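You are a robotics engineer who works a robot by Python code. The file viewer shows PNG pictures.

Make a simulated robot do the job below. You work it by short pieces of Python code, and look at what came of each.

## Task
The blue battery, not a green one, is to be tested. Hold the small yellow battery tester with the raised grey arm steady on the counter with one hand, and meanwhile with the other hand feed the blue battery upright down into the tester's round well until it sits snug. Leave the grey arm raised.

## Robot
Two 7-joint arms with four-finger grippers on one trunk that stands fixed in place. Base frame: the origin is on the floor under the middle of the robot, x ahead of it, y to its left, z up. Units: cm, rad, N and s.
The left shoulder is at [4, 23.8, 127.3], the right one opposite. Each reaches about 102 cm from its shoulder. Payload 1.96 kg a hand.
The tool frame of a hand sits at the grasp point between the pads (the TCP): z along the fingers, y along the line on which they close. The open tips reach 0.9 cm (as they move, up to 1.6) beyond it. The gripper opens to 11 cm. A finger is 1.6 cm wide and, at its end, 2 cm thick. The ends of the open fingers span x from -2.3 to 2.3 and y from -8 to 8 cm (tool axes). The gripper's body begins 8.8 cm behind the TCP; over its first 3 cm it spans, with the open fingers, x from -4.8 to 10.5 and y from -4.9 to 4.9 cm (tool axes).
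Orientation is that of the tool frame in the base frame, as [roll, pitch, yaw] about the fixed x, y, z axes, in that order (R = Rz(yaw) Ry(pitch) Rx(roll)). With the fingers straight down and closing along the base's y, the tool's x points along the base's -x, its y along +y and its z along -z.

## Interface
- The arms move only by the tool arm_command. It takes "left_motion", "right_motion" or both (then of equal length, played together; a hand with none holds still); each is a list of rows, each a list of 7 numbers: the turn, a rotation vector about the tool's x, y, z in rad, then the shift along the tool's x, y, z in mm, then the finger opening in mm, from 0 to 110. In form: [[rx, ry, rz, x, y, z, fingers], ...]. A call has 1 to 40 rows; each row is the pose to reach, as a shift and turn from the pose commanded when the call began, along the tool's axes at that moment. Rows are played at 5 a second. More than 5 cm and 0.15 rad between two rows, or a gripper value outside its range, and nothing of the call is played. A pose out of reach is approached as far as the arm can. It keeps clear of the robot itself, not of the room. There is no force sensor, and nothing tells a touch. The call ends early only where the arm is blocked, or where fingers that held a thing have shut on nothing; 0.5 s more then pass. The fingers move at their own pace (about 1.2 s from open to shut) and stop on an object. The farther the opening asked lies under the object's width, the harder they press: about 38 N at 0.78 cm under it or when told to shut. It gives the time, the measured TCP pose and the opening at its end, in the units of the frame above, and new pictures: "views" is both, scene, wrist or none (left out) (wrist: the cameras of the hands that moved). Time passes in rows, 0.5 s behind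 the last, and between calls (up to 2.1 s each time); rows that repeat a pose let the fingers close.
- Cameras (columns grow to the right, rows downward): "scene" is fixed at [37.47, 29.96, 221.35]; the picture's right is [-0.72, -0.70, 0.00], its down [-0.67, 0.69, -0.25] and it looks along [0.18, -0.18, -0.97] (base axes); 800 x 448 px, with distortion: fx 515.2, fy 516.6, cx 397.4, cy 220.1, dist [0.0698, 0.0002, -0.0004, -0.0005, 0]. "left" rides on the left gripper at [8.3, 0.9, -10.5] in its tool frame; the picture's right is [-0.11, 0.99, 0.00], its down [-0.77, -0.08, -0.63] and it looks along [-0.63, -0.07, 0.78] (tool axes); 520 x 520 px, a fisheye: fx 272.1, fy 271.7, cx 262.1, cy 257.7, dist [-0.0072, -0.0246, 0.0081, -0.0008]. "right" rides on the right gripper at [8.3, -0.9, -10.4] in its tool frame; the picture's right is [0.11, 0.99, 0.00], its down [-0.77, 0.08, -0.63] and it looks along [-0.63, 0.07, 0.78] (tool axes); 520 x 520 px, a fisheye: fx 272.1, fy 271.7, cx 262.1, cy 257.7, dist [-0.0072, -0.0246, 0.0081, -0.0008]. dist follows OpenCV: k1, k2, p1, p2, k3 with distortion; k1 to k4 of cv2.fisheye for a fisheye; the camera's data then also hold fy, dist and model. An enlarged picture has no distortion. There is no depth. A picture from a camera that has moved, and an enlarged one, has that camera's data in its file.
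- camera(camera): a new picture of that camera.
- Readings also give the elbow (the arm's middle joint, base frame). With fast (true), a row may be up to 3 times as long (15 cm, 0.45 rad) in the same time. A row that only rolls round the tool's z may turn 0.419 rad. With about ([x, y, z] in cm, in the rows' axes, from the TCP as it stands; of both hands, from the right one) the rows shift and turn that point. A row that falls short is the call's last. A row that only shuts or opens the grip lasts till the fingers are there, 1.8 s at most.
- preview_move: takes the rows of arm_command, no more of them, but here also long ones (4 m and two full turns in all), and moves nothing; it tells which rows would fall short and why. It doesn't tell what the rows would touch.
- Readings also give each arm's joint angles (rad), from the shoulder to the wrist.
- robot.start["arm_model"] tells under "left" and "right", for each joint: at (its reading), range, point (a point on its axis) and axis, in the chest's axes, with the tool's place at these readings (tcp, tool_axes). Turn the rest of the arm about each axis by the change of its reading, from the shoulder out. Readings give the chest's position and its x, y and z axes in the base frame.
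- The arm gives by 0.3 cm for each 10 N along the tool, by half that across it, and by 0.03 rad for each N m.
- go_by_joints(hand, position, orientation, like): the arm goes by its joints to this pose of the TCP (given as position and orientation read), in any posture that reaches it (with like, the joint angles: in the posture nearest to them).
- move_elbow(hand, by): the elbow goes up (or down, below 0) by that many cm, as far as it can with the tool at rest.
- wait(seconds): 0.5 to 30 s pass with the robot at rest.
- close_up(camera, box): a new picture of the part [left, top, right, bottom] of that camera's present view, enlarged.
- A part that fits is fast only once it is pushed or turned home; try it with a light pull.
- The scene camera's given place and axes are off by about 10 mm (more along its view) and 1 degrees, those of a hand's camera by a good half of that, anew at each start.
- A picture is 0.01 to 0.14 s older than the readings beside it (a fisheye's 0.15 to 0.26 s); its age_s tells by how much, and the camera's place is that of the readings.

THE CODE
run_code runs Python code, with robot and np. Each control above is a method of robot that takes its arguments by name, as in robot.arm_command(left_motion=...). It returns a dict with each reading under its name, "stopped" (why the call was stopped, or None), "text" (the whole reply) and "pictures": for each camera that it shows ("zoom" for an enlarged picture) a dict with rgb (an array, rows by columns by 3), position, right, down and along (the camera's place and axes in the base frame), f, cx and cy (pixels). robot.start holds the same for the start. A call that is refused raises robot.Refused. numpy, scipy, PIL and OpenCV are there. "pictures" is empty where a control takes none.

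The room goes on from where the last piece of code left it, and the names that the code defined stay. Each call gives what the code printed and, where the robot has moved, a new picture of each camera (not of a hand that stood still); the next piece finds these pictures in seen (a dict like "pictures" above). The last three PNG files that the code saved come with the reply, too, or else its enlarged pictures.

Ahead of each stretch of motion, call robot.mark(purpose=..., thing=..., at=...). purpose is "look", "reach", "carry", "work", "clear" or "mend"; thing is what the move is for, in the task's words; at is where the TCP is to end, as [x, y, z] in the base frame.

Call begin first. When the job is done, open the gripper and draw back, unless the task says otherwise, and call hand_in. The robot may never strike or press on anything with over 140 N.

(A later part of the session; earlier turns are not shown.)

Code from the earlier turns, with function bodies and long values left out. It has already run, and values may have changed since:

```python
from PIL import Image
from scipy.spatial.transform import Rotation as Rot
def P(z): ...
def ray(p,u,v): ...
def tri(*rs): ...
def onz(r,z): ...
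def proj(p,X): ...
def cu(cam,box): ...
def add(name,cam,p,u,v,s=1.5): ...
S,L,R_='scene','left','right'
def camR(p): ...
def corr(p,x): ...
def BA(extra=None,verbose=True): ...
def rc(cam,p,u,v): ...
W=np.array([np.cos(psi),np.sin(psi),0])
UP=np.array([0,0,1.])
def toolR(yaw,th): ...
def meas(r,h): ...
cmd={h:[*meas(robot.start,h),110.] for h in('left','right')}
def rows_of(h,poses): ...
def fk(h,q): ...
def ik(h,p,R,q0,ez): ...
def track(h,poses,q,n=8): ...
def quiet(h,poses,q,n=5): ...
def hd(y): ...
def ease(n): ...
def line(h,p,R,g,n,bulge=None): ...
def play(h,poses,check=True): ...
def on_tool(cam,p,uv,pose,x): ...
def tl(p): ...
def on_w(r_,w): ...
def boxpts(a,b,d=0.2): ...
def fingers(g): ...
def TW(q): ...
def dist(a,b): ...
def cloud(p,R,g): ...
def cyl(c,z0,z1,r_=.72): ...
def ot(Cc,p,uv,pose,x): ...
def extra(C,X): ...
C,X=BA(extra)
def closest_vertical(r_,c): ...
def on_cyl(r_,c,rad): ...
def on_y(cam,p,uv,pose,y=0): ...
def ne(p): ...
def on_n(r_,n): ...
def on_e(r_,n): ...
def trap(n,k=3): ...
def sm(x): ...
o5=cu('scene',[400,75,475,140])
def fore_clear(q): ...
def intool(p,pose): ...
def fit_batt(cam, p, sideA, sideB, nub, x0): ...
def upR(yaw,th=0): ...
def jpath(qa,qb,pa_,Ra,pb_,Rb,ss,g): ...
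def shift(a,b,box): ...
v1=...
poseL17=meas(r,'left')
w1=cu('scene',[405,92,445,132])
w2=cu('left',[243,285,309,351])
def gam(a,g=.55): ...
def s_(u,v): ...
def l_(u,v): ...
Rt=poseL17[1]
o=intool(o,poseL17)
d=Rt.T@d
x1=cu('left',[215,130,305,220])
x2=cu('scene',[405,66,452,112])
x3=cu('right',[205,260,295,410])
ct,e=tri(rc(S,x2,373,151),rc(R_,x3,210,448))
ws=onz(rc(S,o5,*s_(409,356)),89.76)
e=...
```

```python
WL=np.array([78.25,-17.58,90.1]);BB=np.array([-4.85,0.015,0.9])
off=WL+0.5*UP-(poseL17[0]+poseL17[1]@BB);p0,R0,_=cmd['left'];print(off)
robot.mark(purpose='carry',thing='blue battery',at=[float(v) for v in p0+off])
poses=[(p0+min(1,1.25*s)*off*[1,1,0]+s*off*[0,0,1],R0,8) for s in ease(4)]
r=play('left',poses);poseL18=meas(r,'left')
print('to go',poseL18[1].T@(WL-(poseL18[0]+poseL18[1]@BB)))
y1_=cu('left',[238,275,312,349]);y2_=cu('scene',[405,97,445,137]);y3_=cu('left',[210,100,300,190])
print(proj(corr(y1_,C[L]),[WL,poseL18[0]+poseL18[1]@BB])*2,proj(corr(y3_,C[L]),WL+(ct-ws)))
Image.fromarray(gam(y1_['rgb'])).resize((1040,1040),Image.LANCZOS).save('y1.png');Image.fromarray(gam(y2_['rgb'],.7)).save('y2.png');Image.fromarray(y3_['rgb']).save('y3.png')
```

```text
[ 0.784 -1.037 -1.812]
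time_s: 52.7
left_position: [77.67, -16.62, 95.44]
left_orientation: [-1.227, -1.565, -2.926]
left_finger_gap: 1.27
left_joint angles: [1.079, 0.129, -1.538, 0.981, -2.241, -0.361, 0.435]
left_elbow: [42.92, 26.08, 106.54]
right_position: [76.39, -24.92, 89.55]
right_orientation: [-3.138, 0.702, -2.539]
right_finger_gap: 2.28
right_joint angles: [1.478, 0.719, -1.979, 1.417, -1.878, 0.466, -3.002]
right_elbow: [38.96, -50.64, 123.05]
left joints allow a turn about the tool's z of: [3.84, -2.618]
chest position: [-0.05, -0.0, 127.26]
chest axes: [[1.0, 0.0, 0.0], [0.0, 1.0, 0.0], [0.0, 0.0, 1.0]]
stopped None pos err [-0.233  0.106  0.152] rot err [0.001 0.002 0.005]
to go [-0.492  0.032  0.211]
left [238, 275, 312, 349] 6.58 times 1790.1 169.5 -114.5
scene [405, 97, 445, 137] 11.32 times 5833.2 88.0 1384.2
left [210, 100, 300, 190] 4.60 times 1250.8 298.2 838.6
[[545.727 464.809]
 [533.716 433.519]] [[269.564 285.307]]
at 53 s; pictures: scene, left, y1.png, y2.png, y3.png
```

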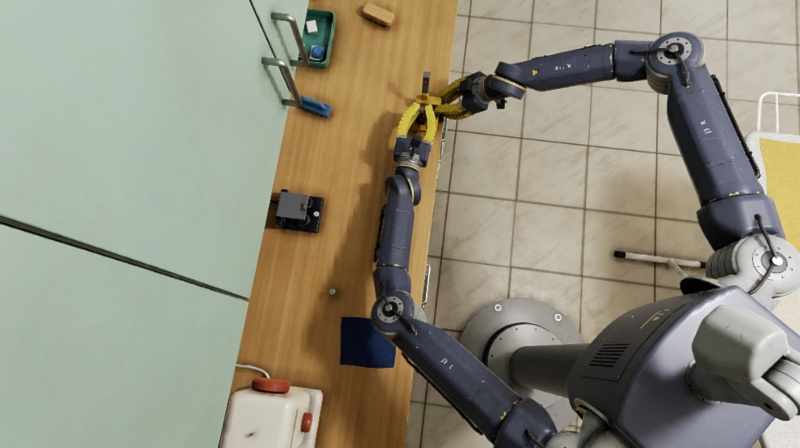

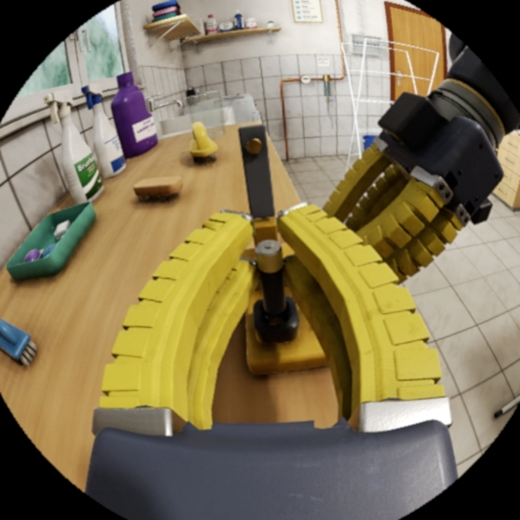

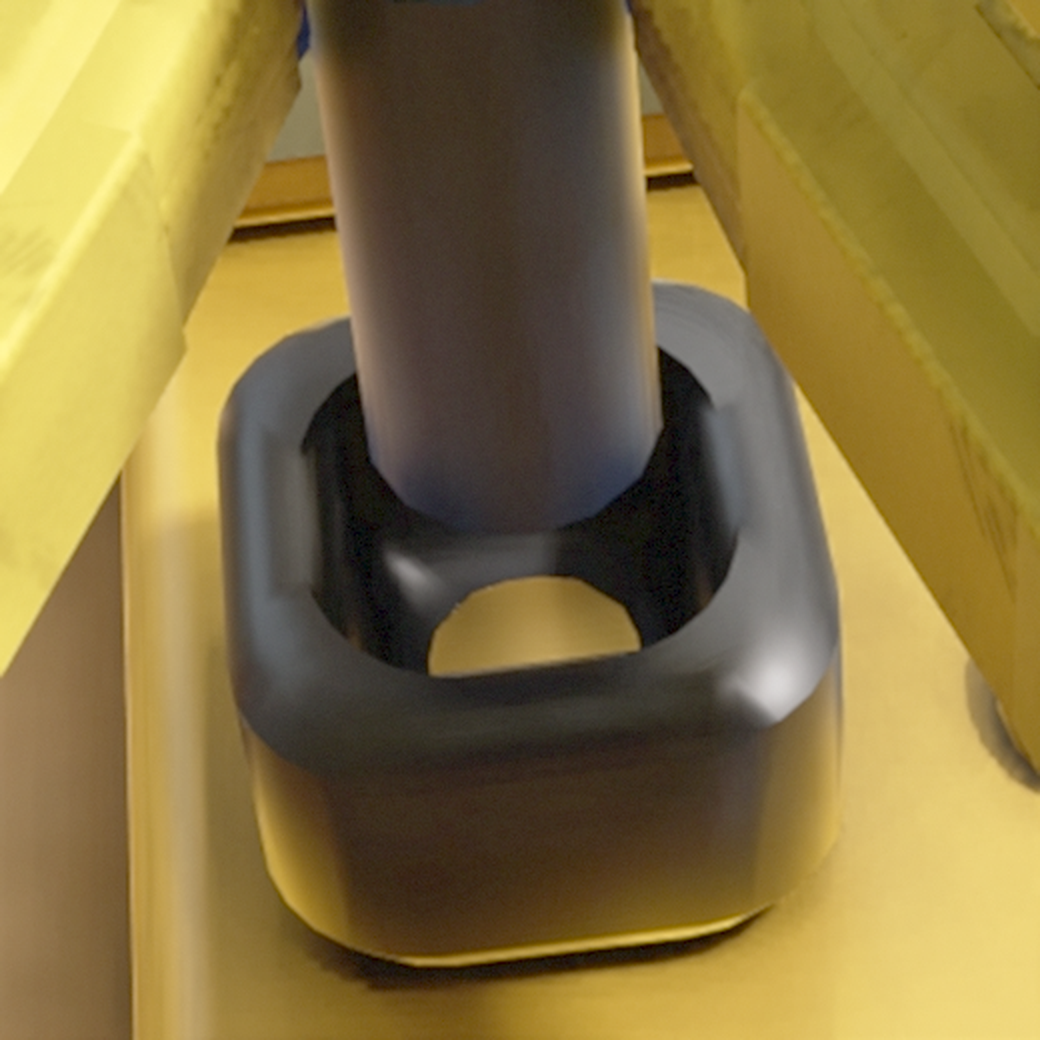

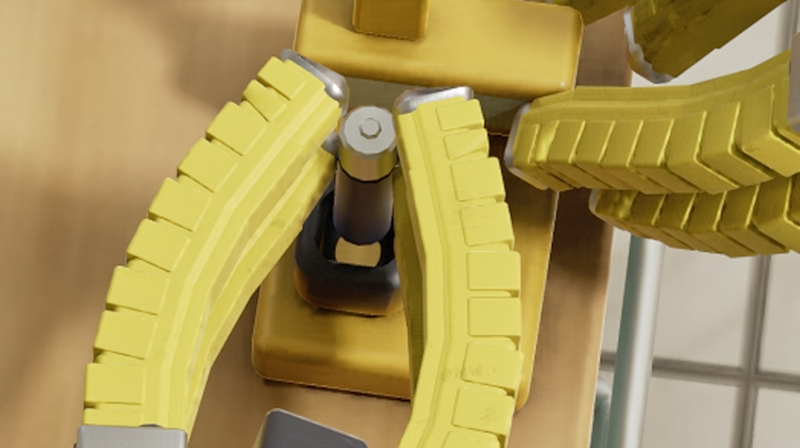

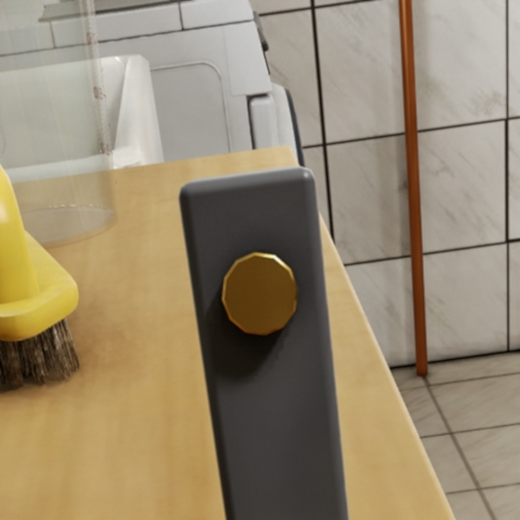

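```python
y4=cu('left',[238,275,312,349]);y5=cu('left',[205,195,335,325]);y6=cu('left',[210,100,300,190])
print(y1_['position'],y4['position'])
Image.fromarray(gam(y4['rgb'])).resize((1040,1040),Image.LANCZOS).save('y1.png');Image.fromarray(y5['rgb']).save('y2.png');Image.fromarray(y6['rgb']).save('y3.png')
```

```text
left [238, 275, 312, 349] 6.58 times 1790.1 169.5 -114.5
left [205, 195, 335, 325] 3.81 times 1037.9 227.2 250.2
left [210, 100, 300, 190] 4.60 times 1250.8 298.2 838.6
[ 71.4   -8.16 103.6 ] [ 71.4   -8.16 103.6 ]
at 53 s; pictures: y1.png, y2.png, y3.png
```

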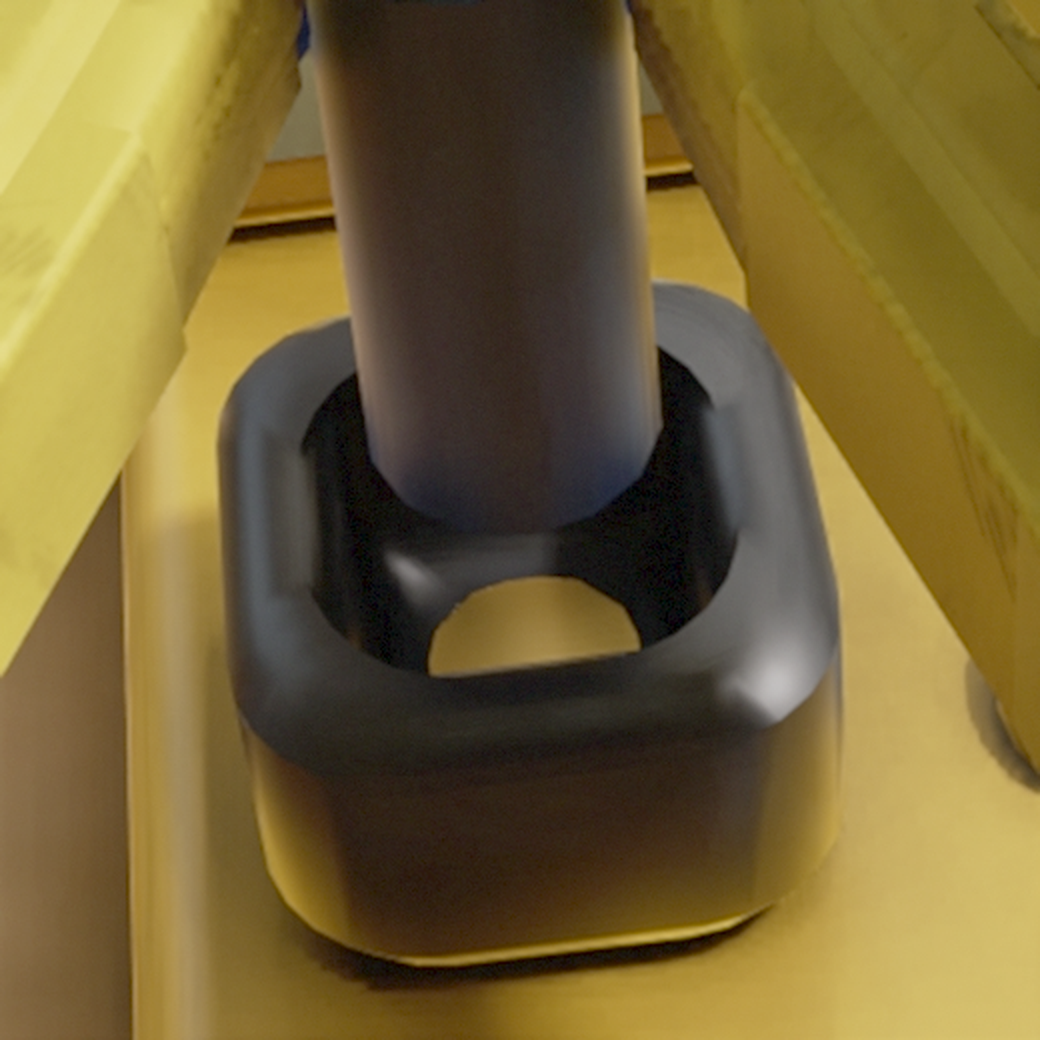

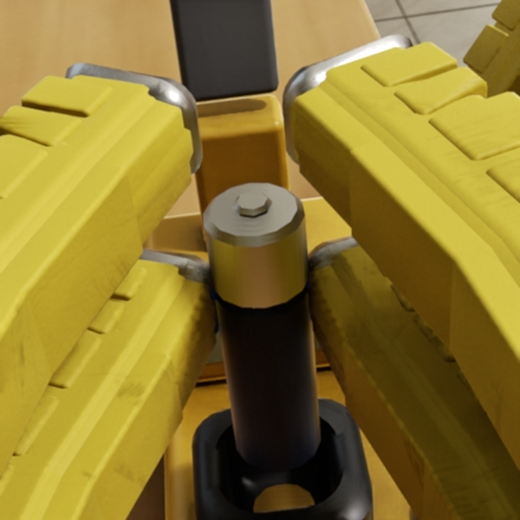

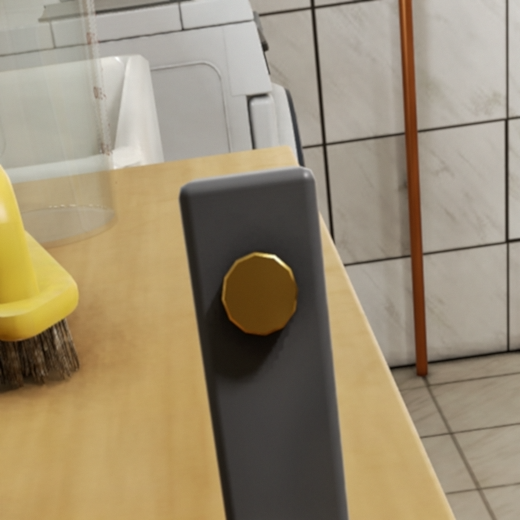

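```python
pose0=meas(robot.start,'left');l0=robot.start['pictures']['left']
Rct=pose0[1].T@camR(l0);pct=pose0[1].T@(l0['position']-pose0[0]);print(pct)
def pose_from(p): R=Rot.from_matrix(camR(p)@Rct.T).as_matrix();return p['position']-R@pct,R
for name,pic,picc,m,rim,cuv in [('before',w2,x1,(506,430),(505,451),(243.5,224)),('now',y4,y6,(516,497),(521,531),(259.5,295))]:
    ps_=pose_from(pic);o1_,d1_=rc(L,picc,*cuv);o2_,d2_=rc(L,pic,*l_(*m))
    wl,e=tri((o1_-(ct-ws),d1_),(o2_,d2_))
    print(name,'tcp',ps_[0],'well',wl,e,'in tool',intool(wl,ps_),'rim',on_tool(L,pic,l_(*rim),ps_,-4.8))
ns=onz(rc(S,y2_,370,127),89.76+(ps_[0][2]+.15-wl[2]));print('scene offset',ps_[1].T@(ws-ns))
```

```text
[  8.149   0.978 -10.293]
before tcp [ 76.874 -15.413  97.354] well [ 78.234 -17.564  90.127] [0.007 0.007] in tool [-7.227  0.036  2.547] rim [-4.8    0.136  0.457]
now tcp [ 77.727 -16.338  95.452] well [ 78.31  -17.392  90.03 ] [0.011 0.011] in tool [-5.42   0.104  1.206] rim [-4.8    0.141  0.49 ]
scene offset [-5.572 -0.051  0.08 ]
at 53 s; pictures: none, as the robot has not moved
```

```python
p0,R0,_=cmd['left'];p1=p0-1.6*UP-0.04*R0[:,1]
robot.mark(purpose='work',thing='blue battery',at=[float(v) for v in p1-.4*UP])
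r=play('left',line('left',p1,R0,8,6));poseL19=meas(r,'left')
def look3():
    a=cu('left',[238,275,312,349]);b=cu('left',[205,195,335,325]);c=cu('scene',[405,97,445,137])
    Image.fromarray(gam(a['rgb'])).resize((1040,1040),Image.LANCZOS).save('y1.png');Image.fromarray(b['rgb']).save('y2.png');Image.fromarray(gam(c['rgb'],.7)).save('y3.png');return a,b,c
K1=look3()
```

```text
time_s: 54.8
left_position: [77.9, -16.46, 93.87]
left_orientation: [-1.246, -1.565, -2.908]
left_finger_gap: 1.27
left_joint angles: [1.072, 0.115, -1.564, 0.932, -2.239, -0.41, 0.468]
left_elbow: [42.81, 25.65, 106.24]
right_position: [76.39, -24.91, 89.55]
right_orientation: [-3.138, 0.702, -2.539]
right_finger_gap: 2.28
right_joint angles: [1.478, 0.719, -1.979, 1.417, -1.878, 0.466, -3.002]
right_elbow: [38.96, -50.64, 123.05]
left joints allow a turn about the tool's z of: [3.84, -2.618]
chest position: [-0.05, 0.01, 127.26]
chest axes: [[1.0, 0.0, 0.0], [0.0, 1.0, -0.0001], [0.0, 0.0001, 1.0]]
stopped None pos err [-0.037  0.245  0.182] rot err [-0.     0.002  0.005]
left [238, 275, 312, 349] 6.58 times 1790.1 169.5 -114.5
left [205, 195, 335, 325] 3.81 times 1037.9 227.2 250.2
scene [405, 97, 445, 137] 11.32 times 5833.2 88.0 1384.2
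at 55 s; pictures: scene, left, y1.png, y2.png, y3.png
```

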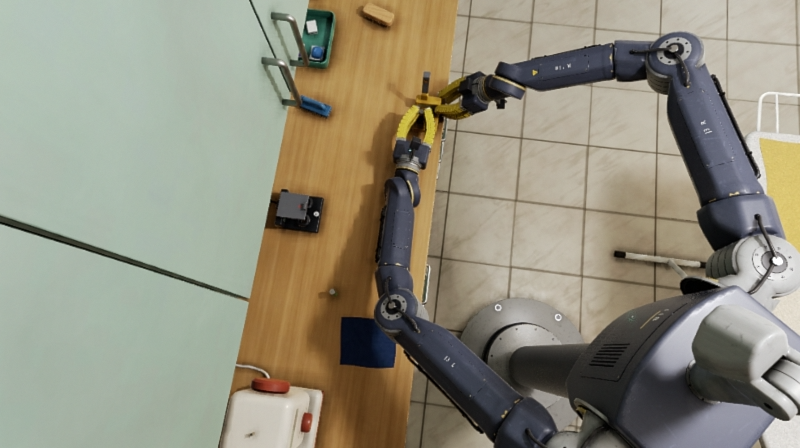

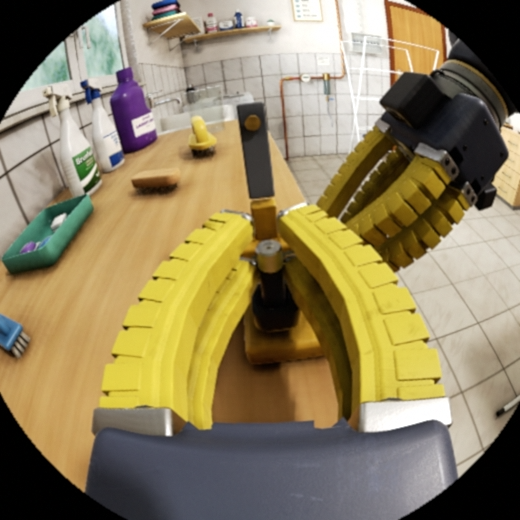

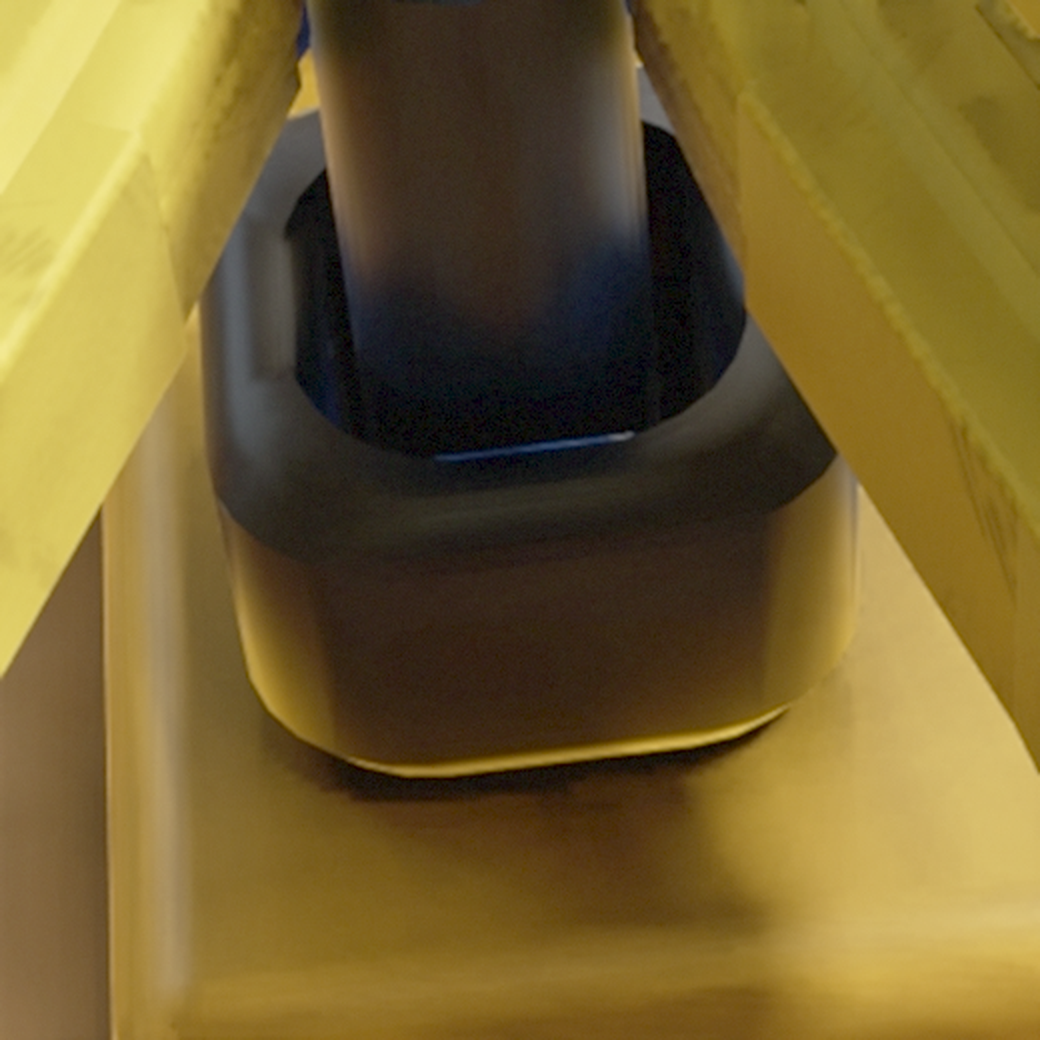

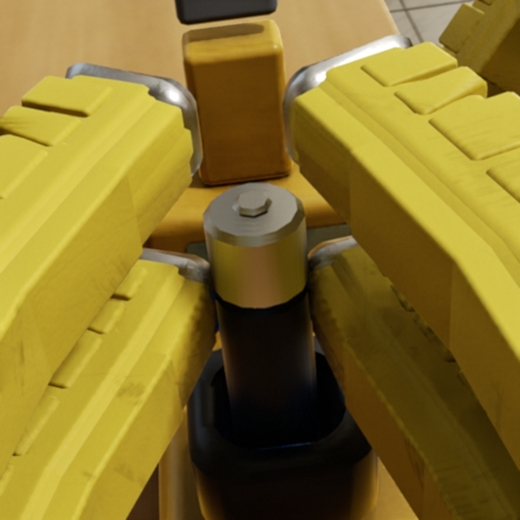

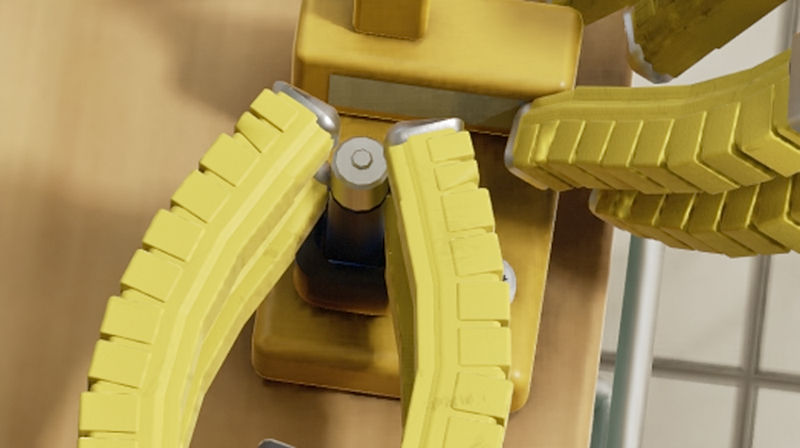

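```python
p0,R0,_=cmd['left'];p1=p0-0.9*UP+0.1*R0[:,1]
robot.mark(purpose='work',thing='blue battery',at=[float(v) for v in p1])
r=play('left',[(p0+min(1,3*s)*0.1*R0[:,1]-0.9*s*UP,R0,8) for s in (.2,.4,.6,.8,1)]);poseL20=meas(r,'left')
K2=look3()
print('battery in hand',shift(K1[1],K2[1],(215,190,300,250)),'scene top',shift(K1[2],K2[2],(342,140,382,180)))
```

```text
time_s: 56.0
left_position: [77.82, -16.68, 93.5]
left_orientation: [-0.554, -1.561, 2.682]
left_finger_gap: 1.27
left_joint angles: [1.066, 0.101, -1.571, 0.906, -2.238, -0.436, 0.48]
left_elbow: [42.71, 25.07, 105.83]
right_position: [76.37, -24.92, 89.55]
right_orientation: [-3.138, 0.702, -2.539]
right_finger_gap: 2.28
right_joint angles: [1.478, 0.719, -1.979, 1.415, -1.878, 0.468, -3.002]
right_elbow: [39.27, -50.79, 122.73]
left joints allow a turn about the tool's z of: [3.84, -2.618]
chest position: [-0.09, 0.01, 127.26]
chest axes: [[1.0, 0.0, 0.0003], [0.0, 1.0, -0.0001], [-0.0003, 0.0001, 1.0]]
stopped None pos err [-0.032  0.078  0.712] rot err [-0.001  0.008  0.005]
left [238, 275, 312, 349] 6.58 times 1790.1 169.5 -114.5
left [205, 195, 335, 325] 3.81 times 1037.9 227.2 250.2
scene [405, 97, 445, 137] 11.32 times 5833.2 88.0 1384.2
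battery in hand (np.int64(0), np.float64(-0.73), 0.97) scene top (np.int64(3), np.float64(5.31), 0.97)
at 56 s; pictures: scene, left, y1.png, y2.png, y3.png
```

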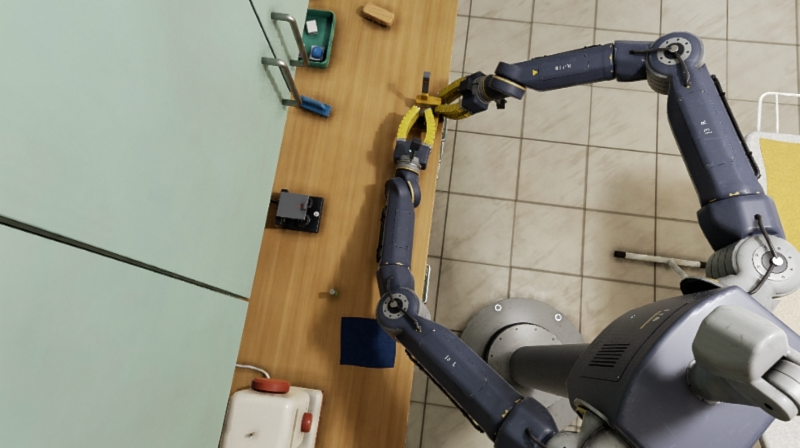

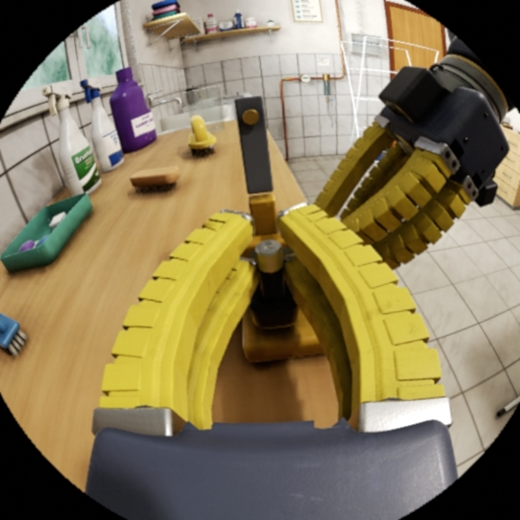

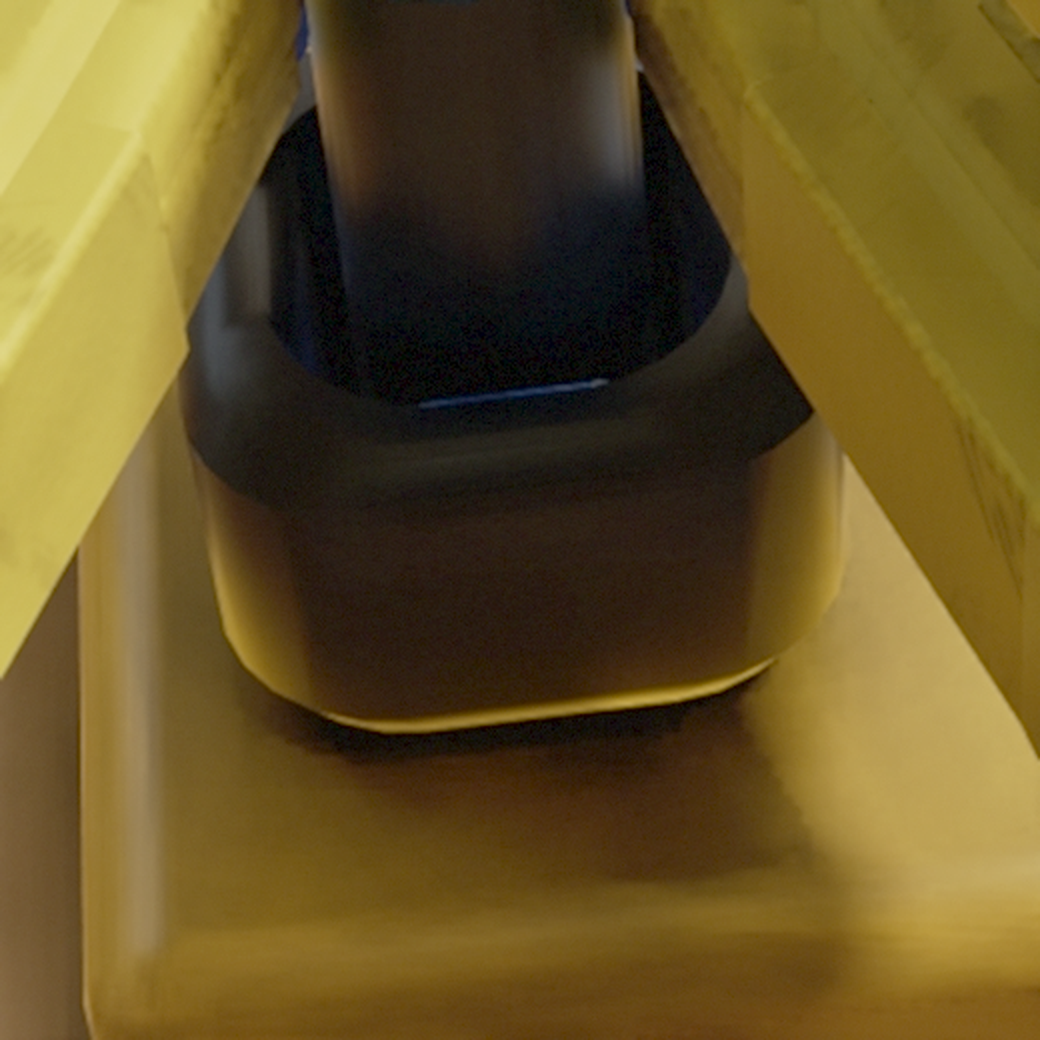

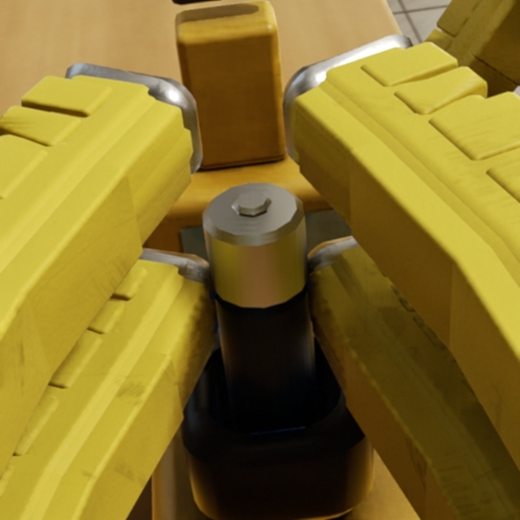

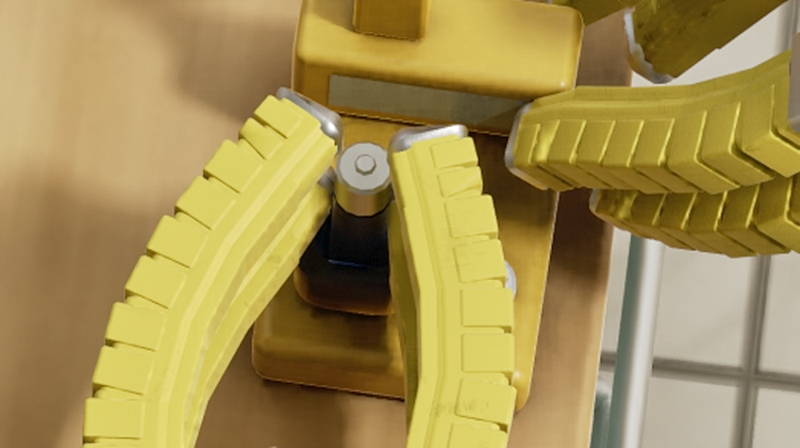

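```python
p0,R0,_=cmd['left'];p1=p0-0.45*UP
robot.mark(purpose='work',thing='blue battery',at=[float(v) for v in p1])
r=play('left',[(p0-0.45*s*UP,R0,8) for s in (.35,.7,1)]);poseL21=meas(r,'left')
K3=look3()
print('battery in hand',shift(K2[1],K3[1],(215,190,300,250)),'scene top',shift(K2[2],K3[2],(345,145,385,185)))
```

```text
time_s: 57.0
left_position: [77.94, -16.72, 93.06]
left_orientation: [-0.524, -1.56, 2.654]
left_finger_gap: 1.22
left_joint angles: [1.063, 0.098, -1.576, 0.892, -2.238, -0.449, 0.487]
left_elbow: [42.93, 25.13, 105.69]
right_position: [76.37, -24.92, 89.55]
right_orientation: [-3.138, 0.702, -2.539]
right_finger_gap: 2.28
right_joint angles: [1.478, 0.719, -1.979, 1.415, -1.878, 0.468, -3.0]
right_elbow: [39.27, -50.79, 122.73]
left joints allow a turn about the tool's z of: [3.84, -2.618]
chest position: [-0.09, 0.01, 127.26]
chest axes: [[1.0, 0.0, 0.0004], [0.0, 1.0, -0.0001], [-0.0004, 0.0001, 1.0]]
stopped None pos err [0.088 0.038 0.722] rot err [0.001 0.009 0.005]
left [238, 275, 312, 349] 6.58 times 1790.1 169.5 -114.5
left [205, 195, 335, 325] 3.81 times 1037.9 227.2 250.2
scene [405, 97, 445, 137] 11.32 times 5833.2 88.0 1384.2
battery in hand (np.int64(-3), np.float64(-20.03), 0.93) scene top (np.int64(-2), np.float64(-4.68), 0.96)
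at 57 s; pictures: scene, left, y1.png, y2.png, y3.png
```

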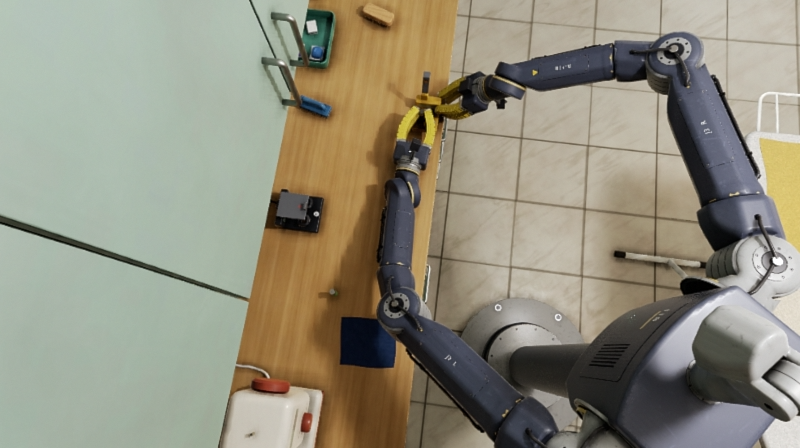

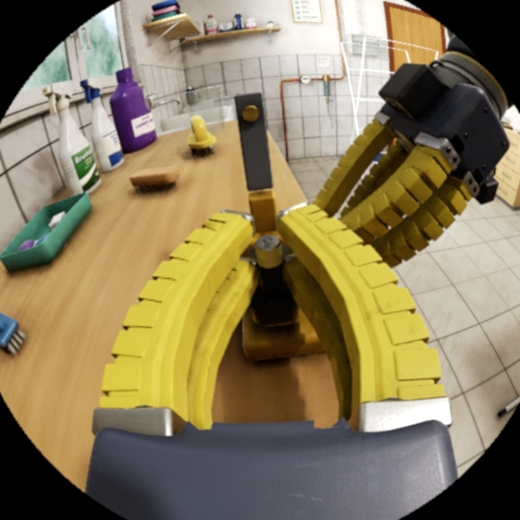

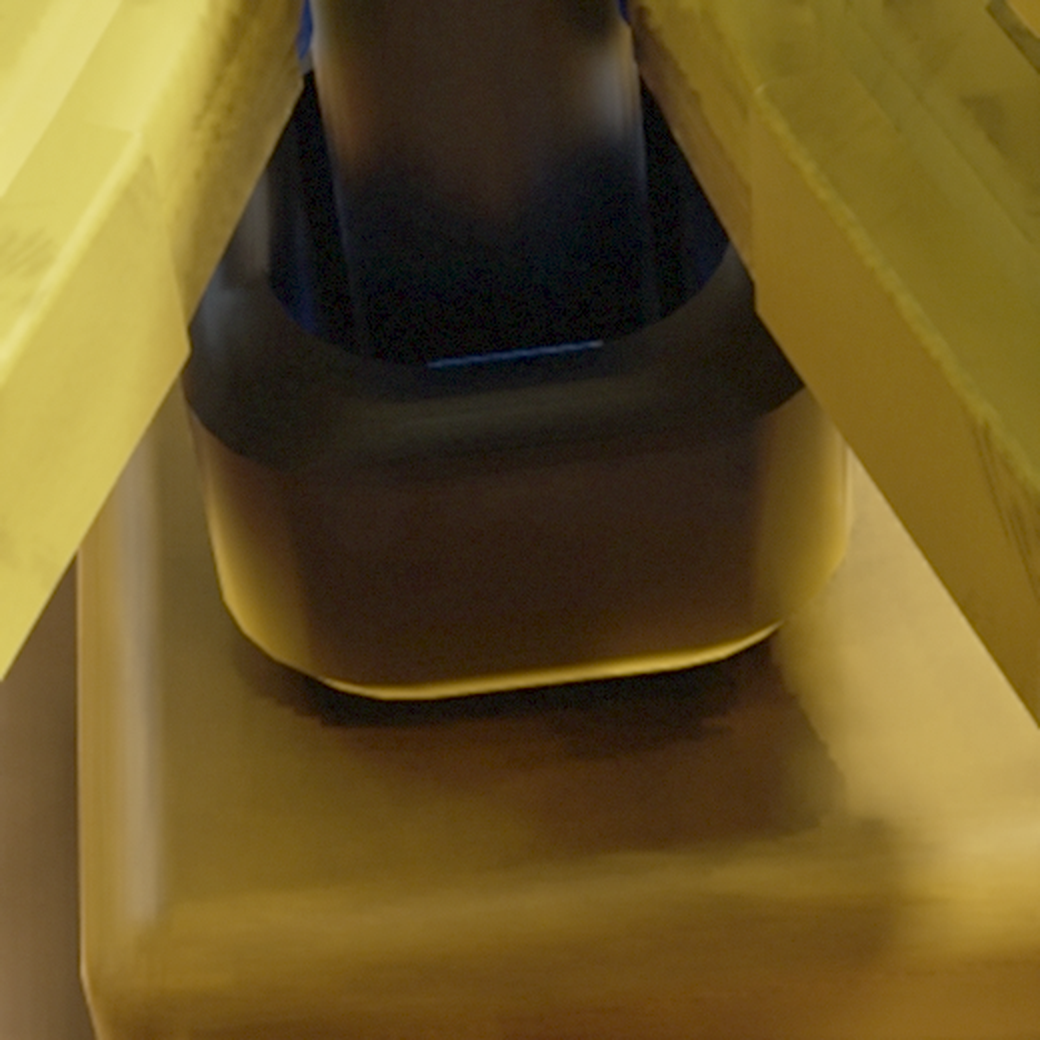

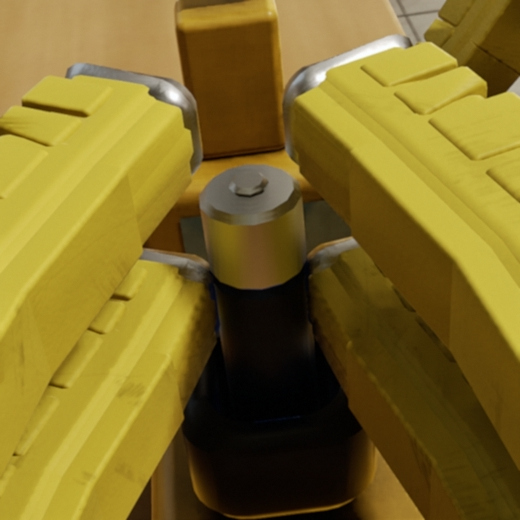

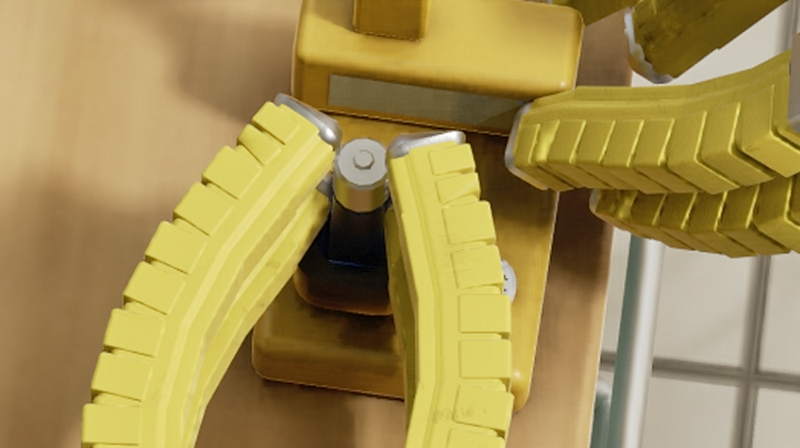

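```python
p0,R0,_=cmd['left'];p1=p0+1.05*UP
robot.mark(purpose='work',thing='blue battery',at=[float(v) for v in p1])
r=play('left',[(p0+1.05*s*UP,R0,8) for s in (.3,.6,.85,1)]);poseL22=meas(r,'left')
K4=look3()
print('battery in hand',shift(K3[1],K4[1],(212,170,297,230)),'scene top',shift(K3[2],K4[2],(343,141,383,181)),'well in hand',shift(K3[0],K4[0],(170,300,380,370)))
```

```text
time_s: 58.3
left_position: [77.82, -16.69, 93.67]
left_orientation: [-1.25, -1.566, -2.905]
left_finger_gap: 1.22
left_joint angles: [1.07, 0.108, -1.567, 0.925, -2.232, -0.414, 0.463]
left_elbow: [42.85, 25.15, 106.12]
right_position: [76.39, -24.91, 89.55]
right_orientation: [-3.138, 0.702, -2.539]
right_finger_gap: 2.28
right_joint angles: [1.478, 0.719, -1.979, 1.417, -1.878, 0.466, -3.002]
right_elbow: [39.02, -50.72, 122.5]
left joints allow a turn about the tool's z of: [3.84, -2.618]
chest position: [-0.05, -0.0, 127.26]
chest axes: [[1.0, 0.0, 0.0], [0.0, 1.0, 0.0], [0.0, 0.0, 1.0]]
stopped None pos err [-0.032  0.068  0.282] rot err [-0.001  0.002  0.005]
left [238, 275, 312, 349] 6.58 times 1790.1 169.5 -114.5
left [205, 195, 335, 325] 3.81 times 1037.9 227.2 250.2
scene [405, 97, 445, 137] 11.32 times 5833.2 88.0 1384.2
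battery in hand (np.int64(-1), np.float64(-9.18), 0.91) scene top (np.int64(9), np.float64(-12.17), 0.95) well in hand (np.int64(-10), np.int64(30), 0.93)
at 58 s; pictures: scene, left, y1.png, y2.png, y3.png
```

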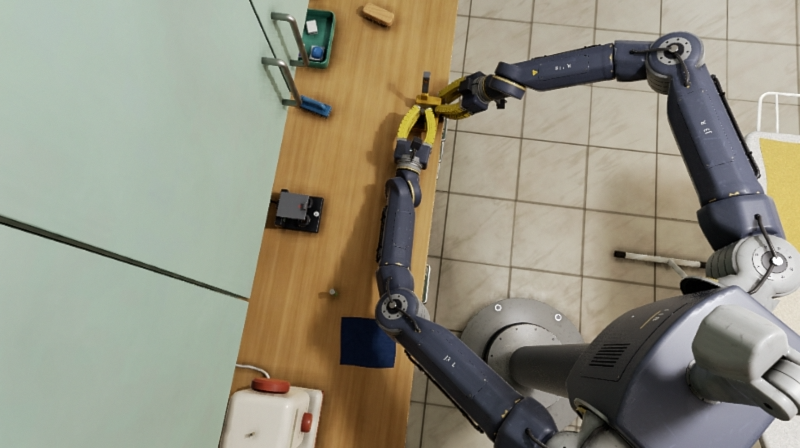

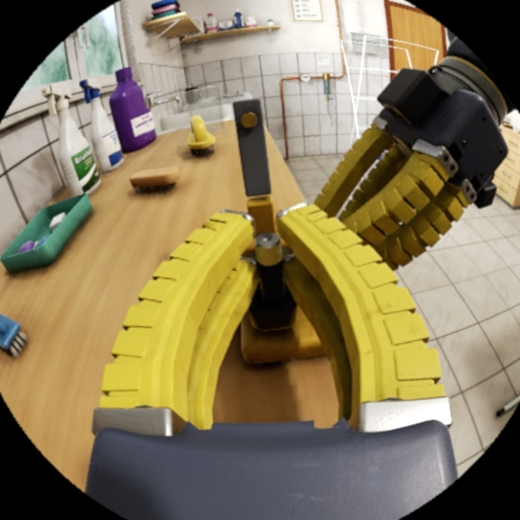

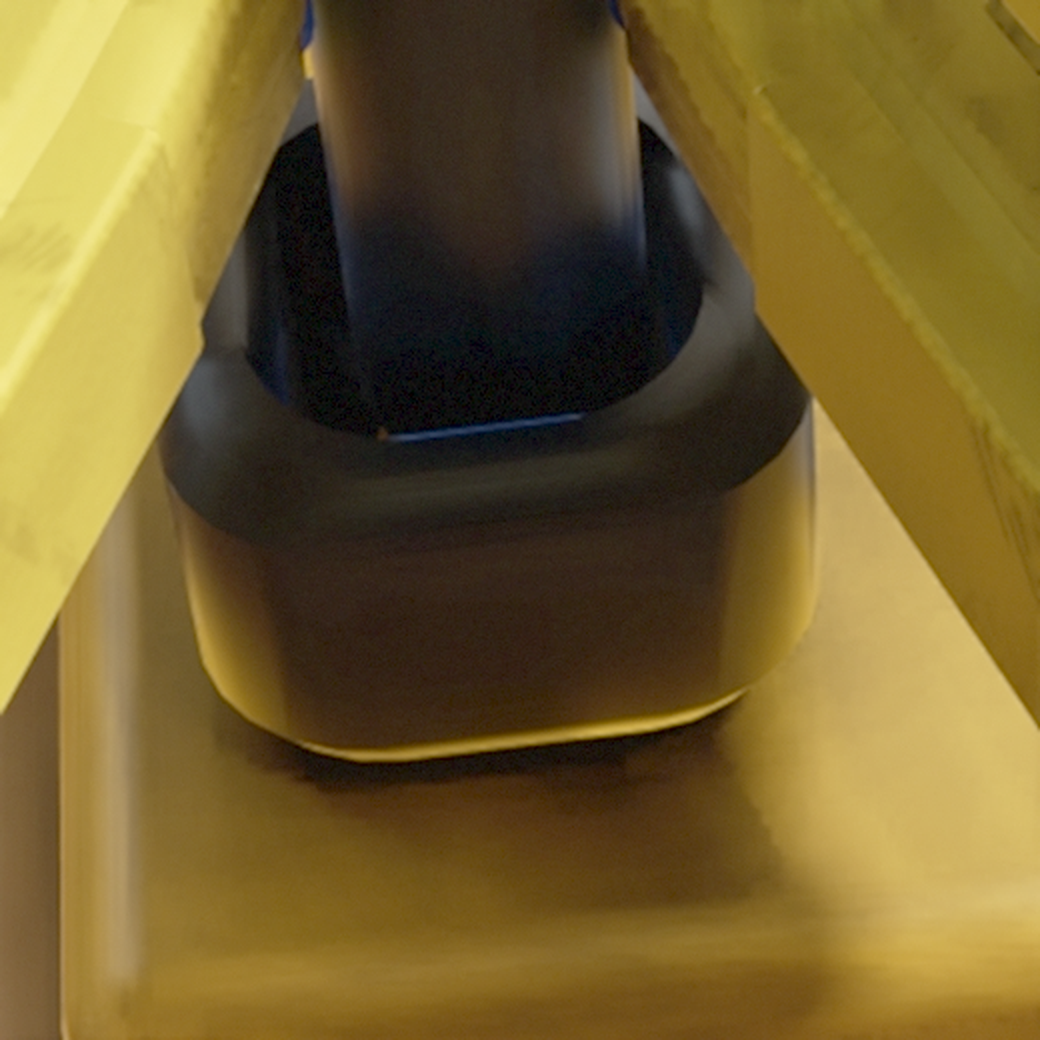

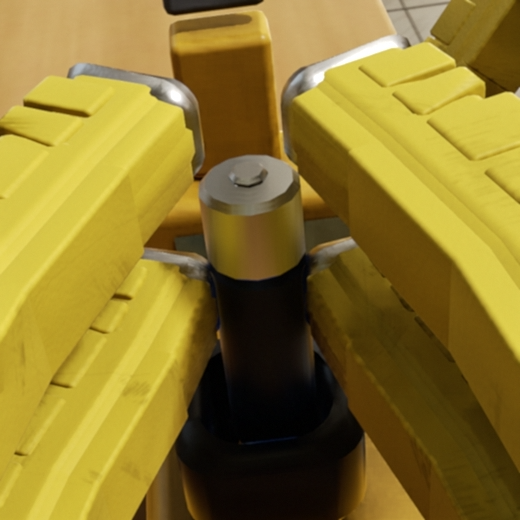

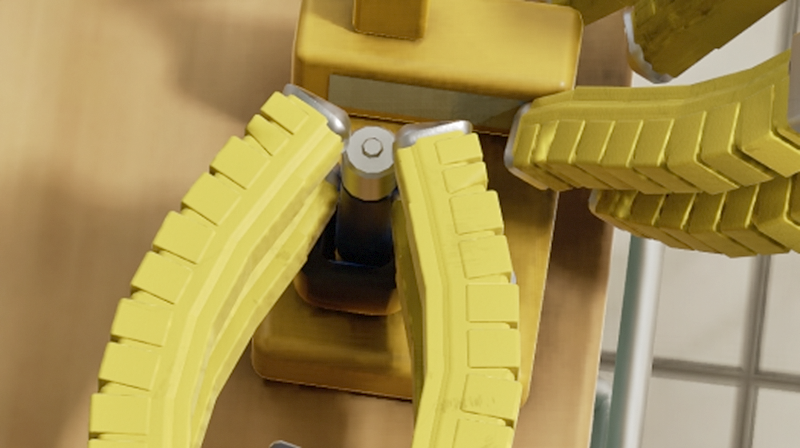

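```python
for zt in (93.2,93.3,93.4,93.5): print(zt,proj(corr(K2[2],C[S]),[ws[0],ws[1],zt]))
K5=look3()
print('battery in hand',shift(K4[1],K5[1],(212,160,297,220)),'scene top',shift(K4[2],K5[2],(352,129,392,169)))
Image.fromarray(np.hstack([gam(k[2]['rgb'][100:330,290:440],.6) for k in (K1,K2,K3,K4)])).resize((1800,690),Image.LANCZOS).save('cmp.png')
```

```text
93.2 [[363.654 164.208]]
93.3 [[363.8   162.329]]
93.4 [[363.946 160.447]]
93.5 [[364.093 158.563]]
left [238, 275, 312, 349] 6.58 times 1790.1 169.5 -114.5
left [205, 195, 335, 325] 3.81 times 1037.9 227.2 250.2
scene [405, 97, 445, 137] 11.32 times 5833.2 88.0 1384.2
battery in hand (np.int64(0), np.float64(0.01), 1.0) scene top (np.int64(0), np.float64(0.0), 1.0)
at 58 s; pictures: y2.png, y3.png, cmp.png
```

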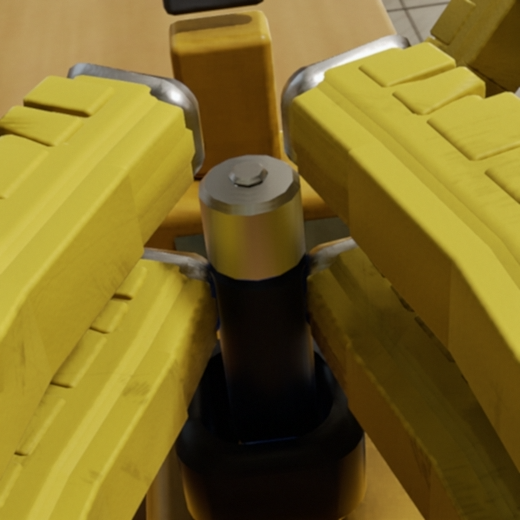

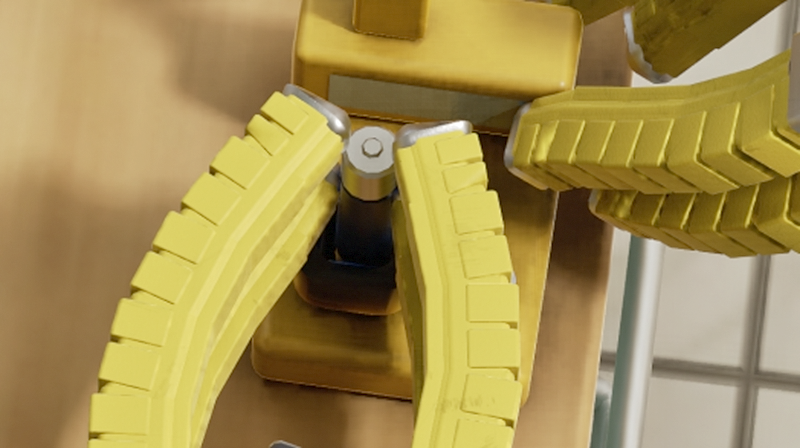

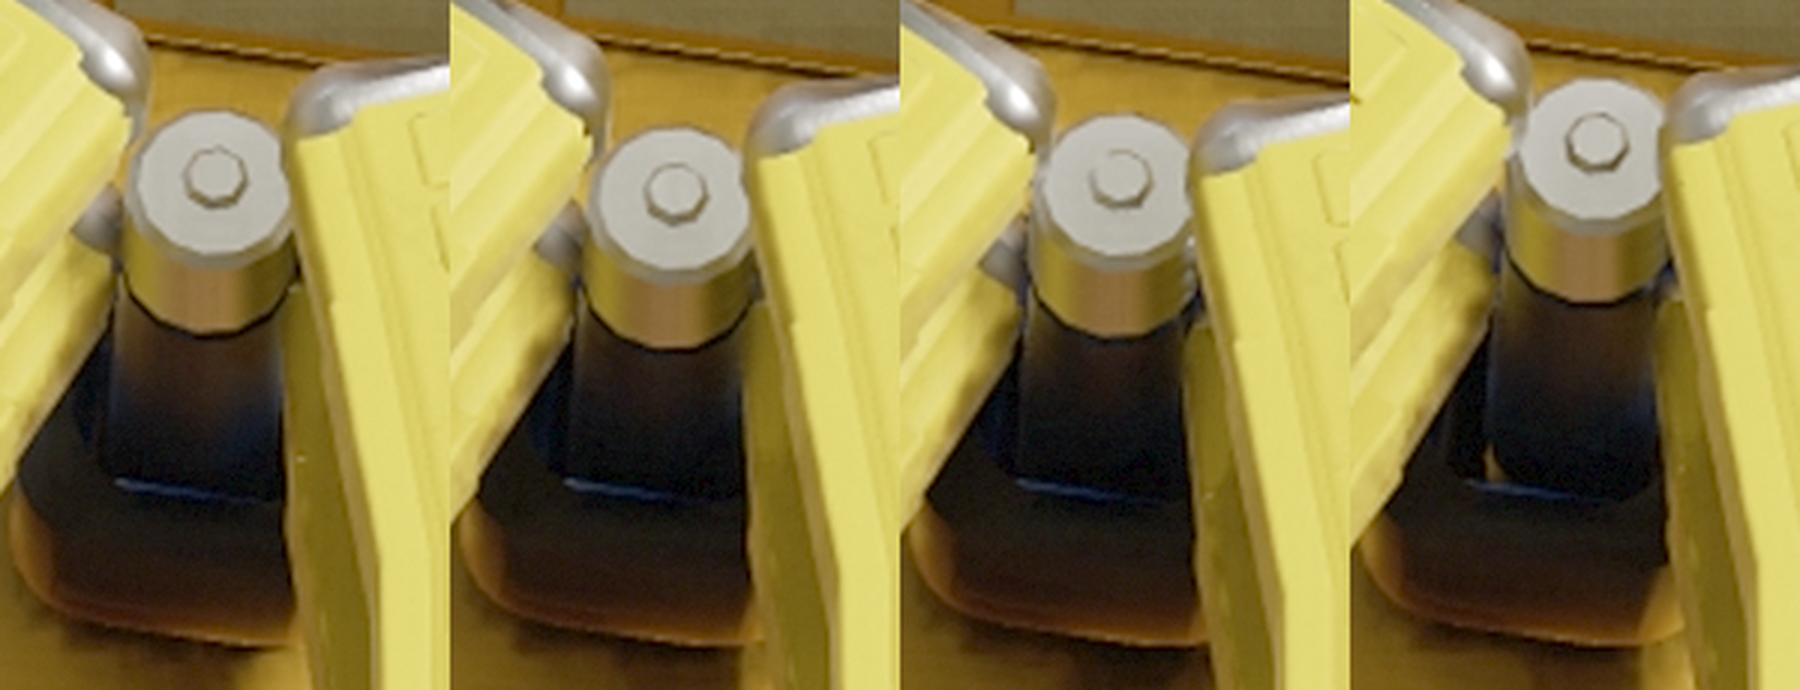

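```python
p0,R0,_=cmd['left'];p1=p0+1.7*UP-0.07*R0[:,1]
robot.mark(purpose='work',thing='blue battery',at=[float(v) for v in p1])
r=play('left',line('left',p1,R0,8,4));poseL23=meas(r,'left')
K6=look3()
print('battery in hand',shift(K4[1],K6[1],(212,160,297,220)))
```

```text
time_s: 59.3
left_position: [77.81, -16.55, 95.04]
left_orientation: [-1.438, -1.568, -2.716]
left_finger_gap: 1.22
left_joint angles: [1.082, 0.129, -1.548, 0.974, -2.225, -0.37, 0.431]
left_elbow: [43.05, 26.28, 106.56]
right_position: [76.38, -24.92, 89.55]
right_orientation: [-3.138, 0.702, -2.539]
right_finger_gap: 2.28
right_joint angles: [1.478, 0.719, -1.979, 1.417, -1.878, 0.466, -3.0]
right_elbow: [39.02, -50.72, 122.5]
left joints allow a turn about the tool's z of: [3.84, -2.618]
chest position: [-0.05, 0.01, 127.26]
chest axes: [[1.0, 0.0, 0.0], [0.0, 1.0, -0.0001], [0.0, 0.0001, 1.0]]
stopped None pos err [-0.102  0.171 -0.048] rot err [-0.     0.     0.003]
left [238, 275, 312, 349] 6.58 times 1790.1 169.5 -114.5
left [205, 195, 335, 325] 3.81 times 1037.9 227.2 250.2
scene [405, 97, 445, 137] 11.32 times 5833.2 88.0 1384.2
battery in hand (np.int64(0), np.float64(-0.04), 0.97)
at 59 s; pictures: scene, left, y1.png, y2.png, y3.png
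```

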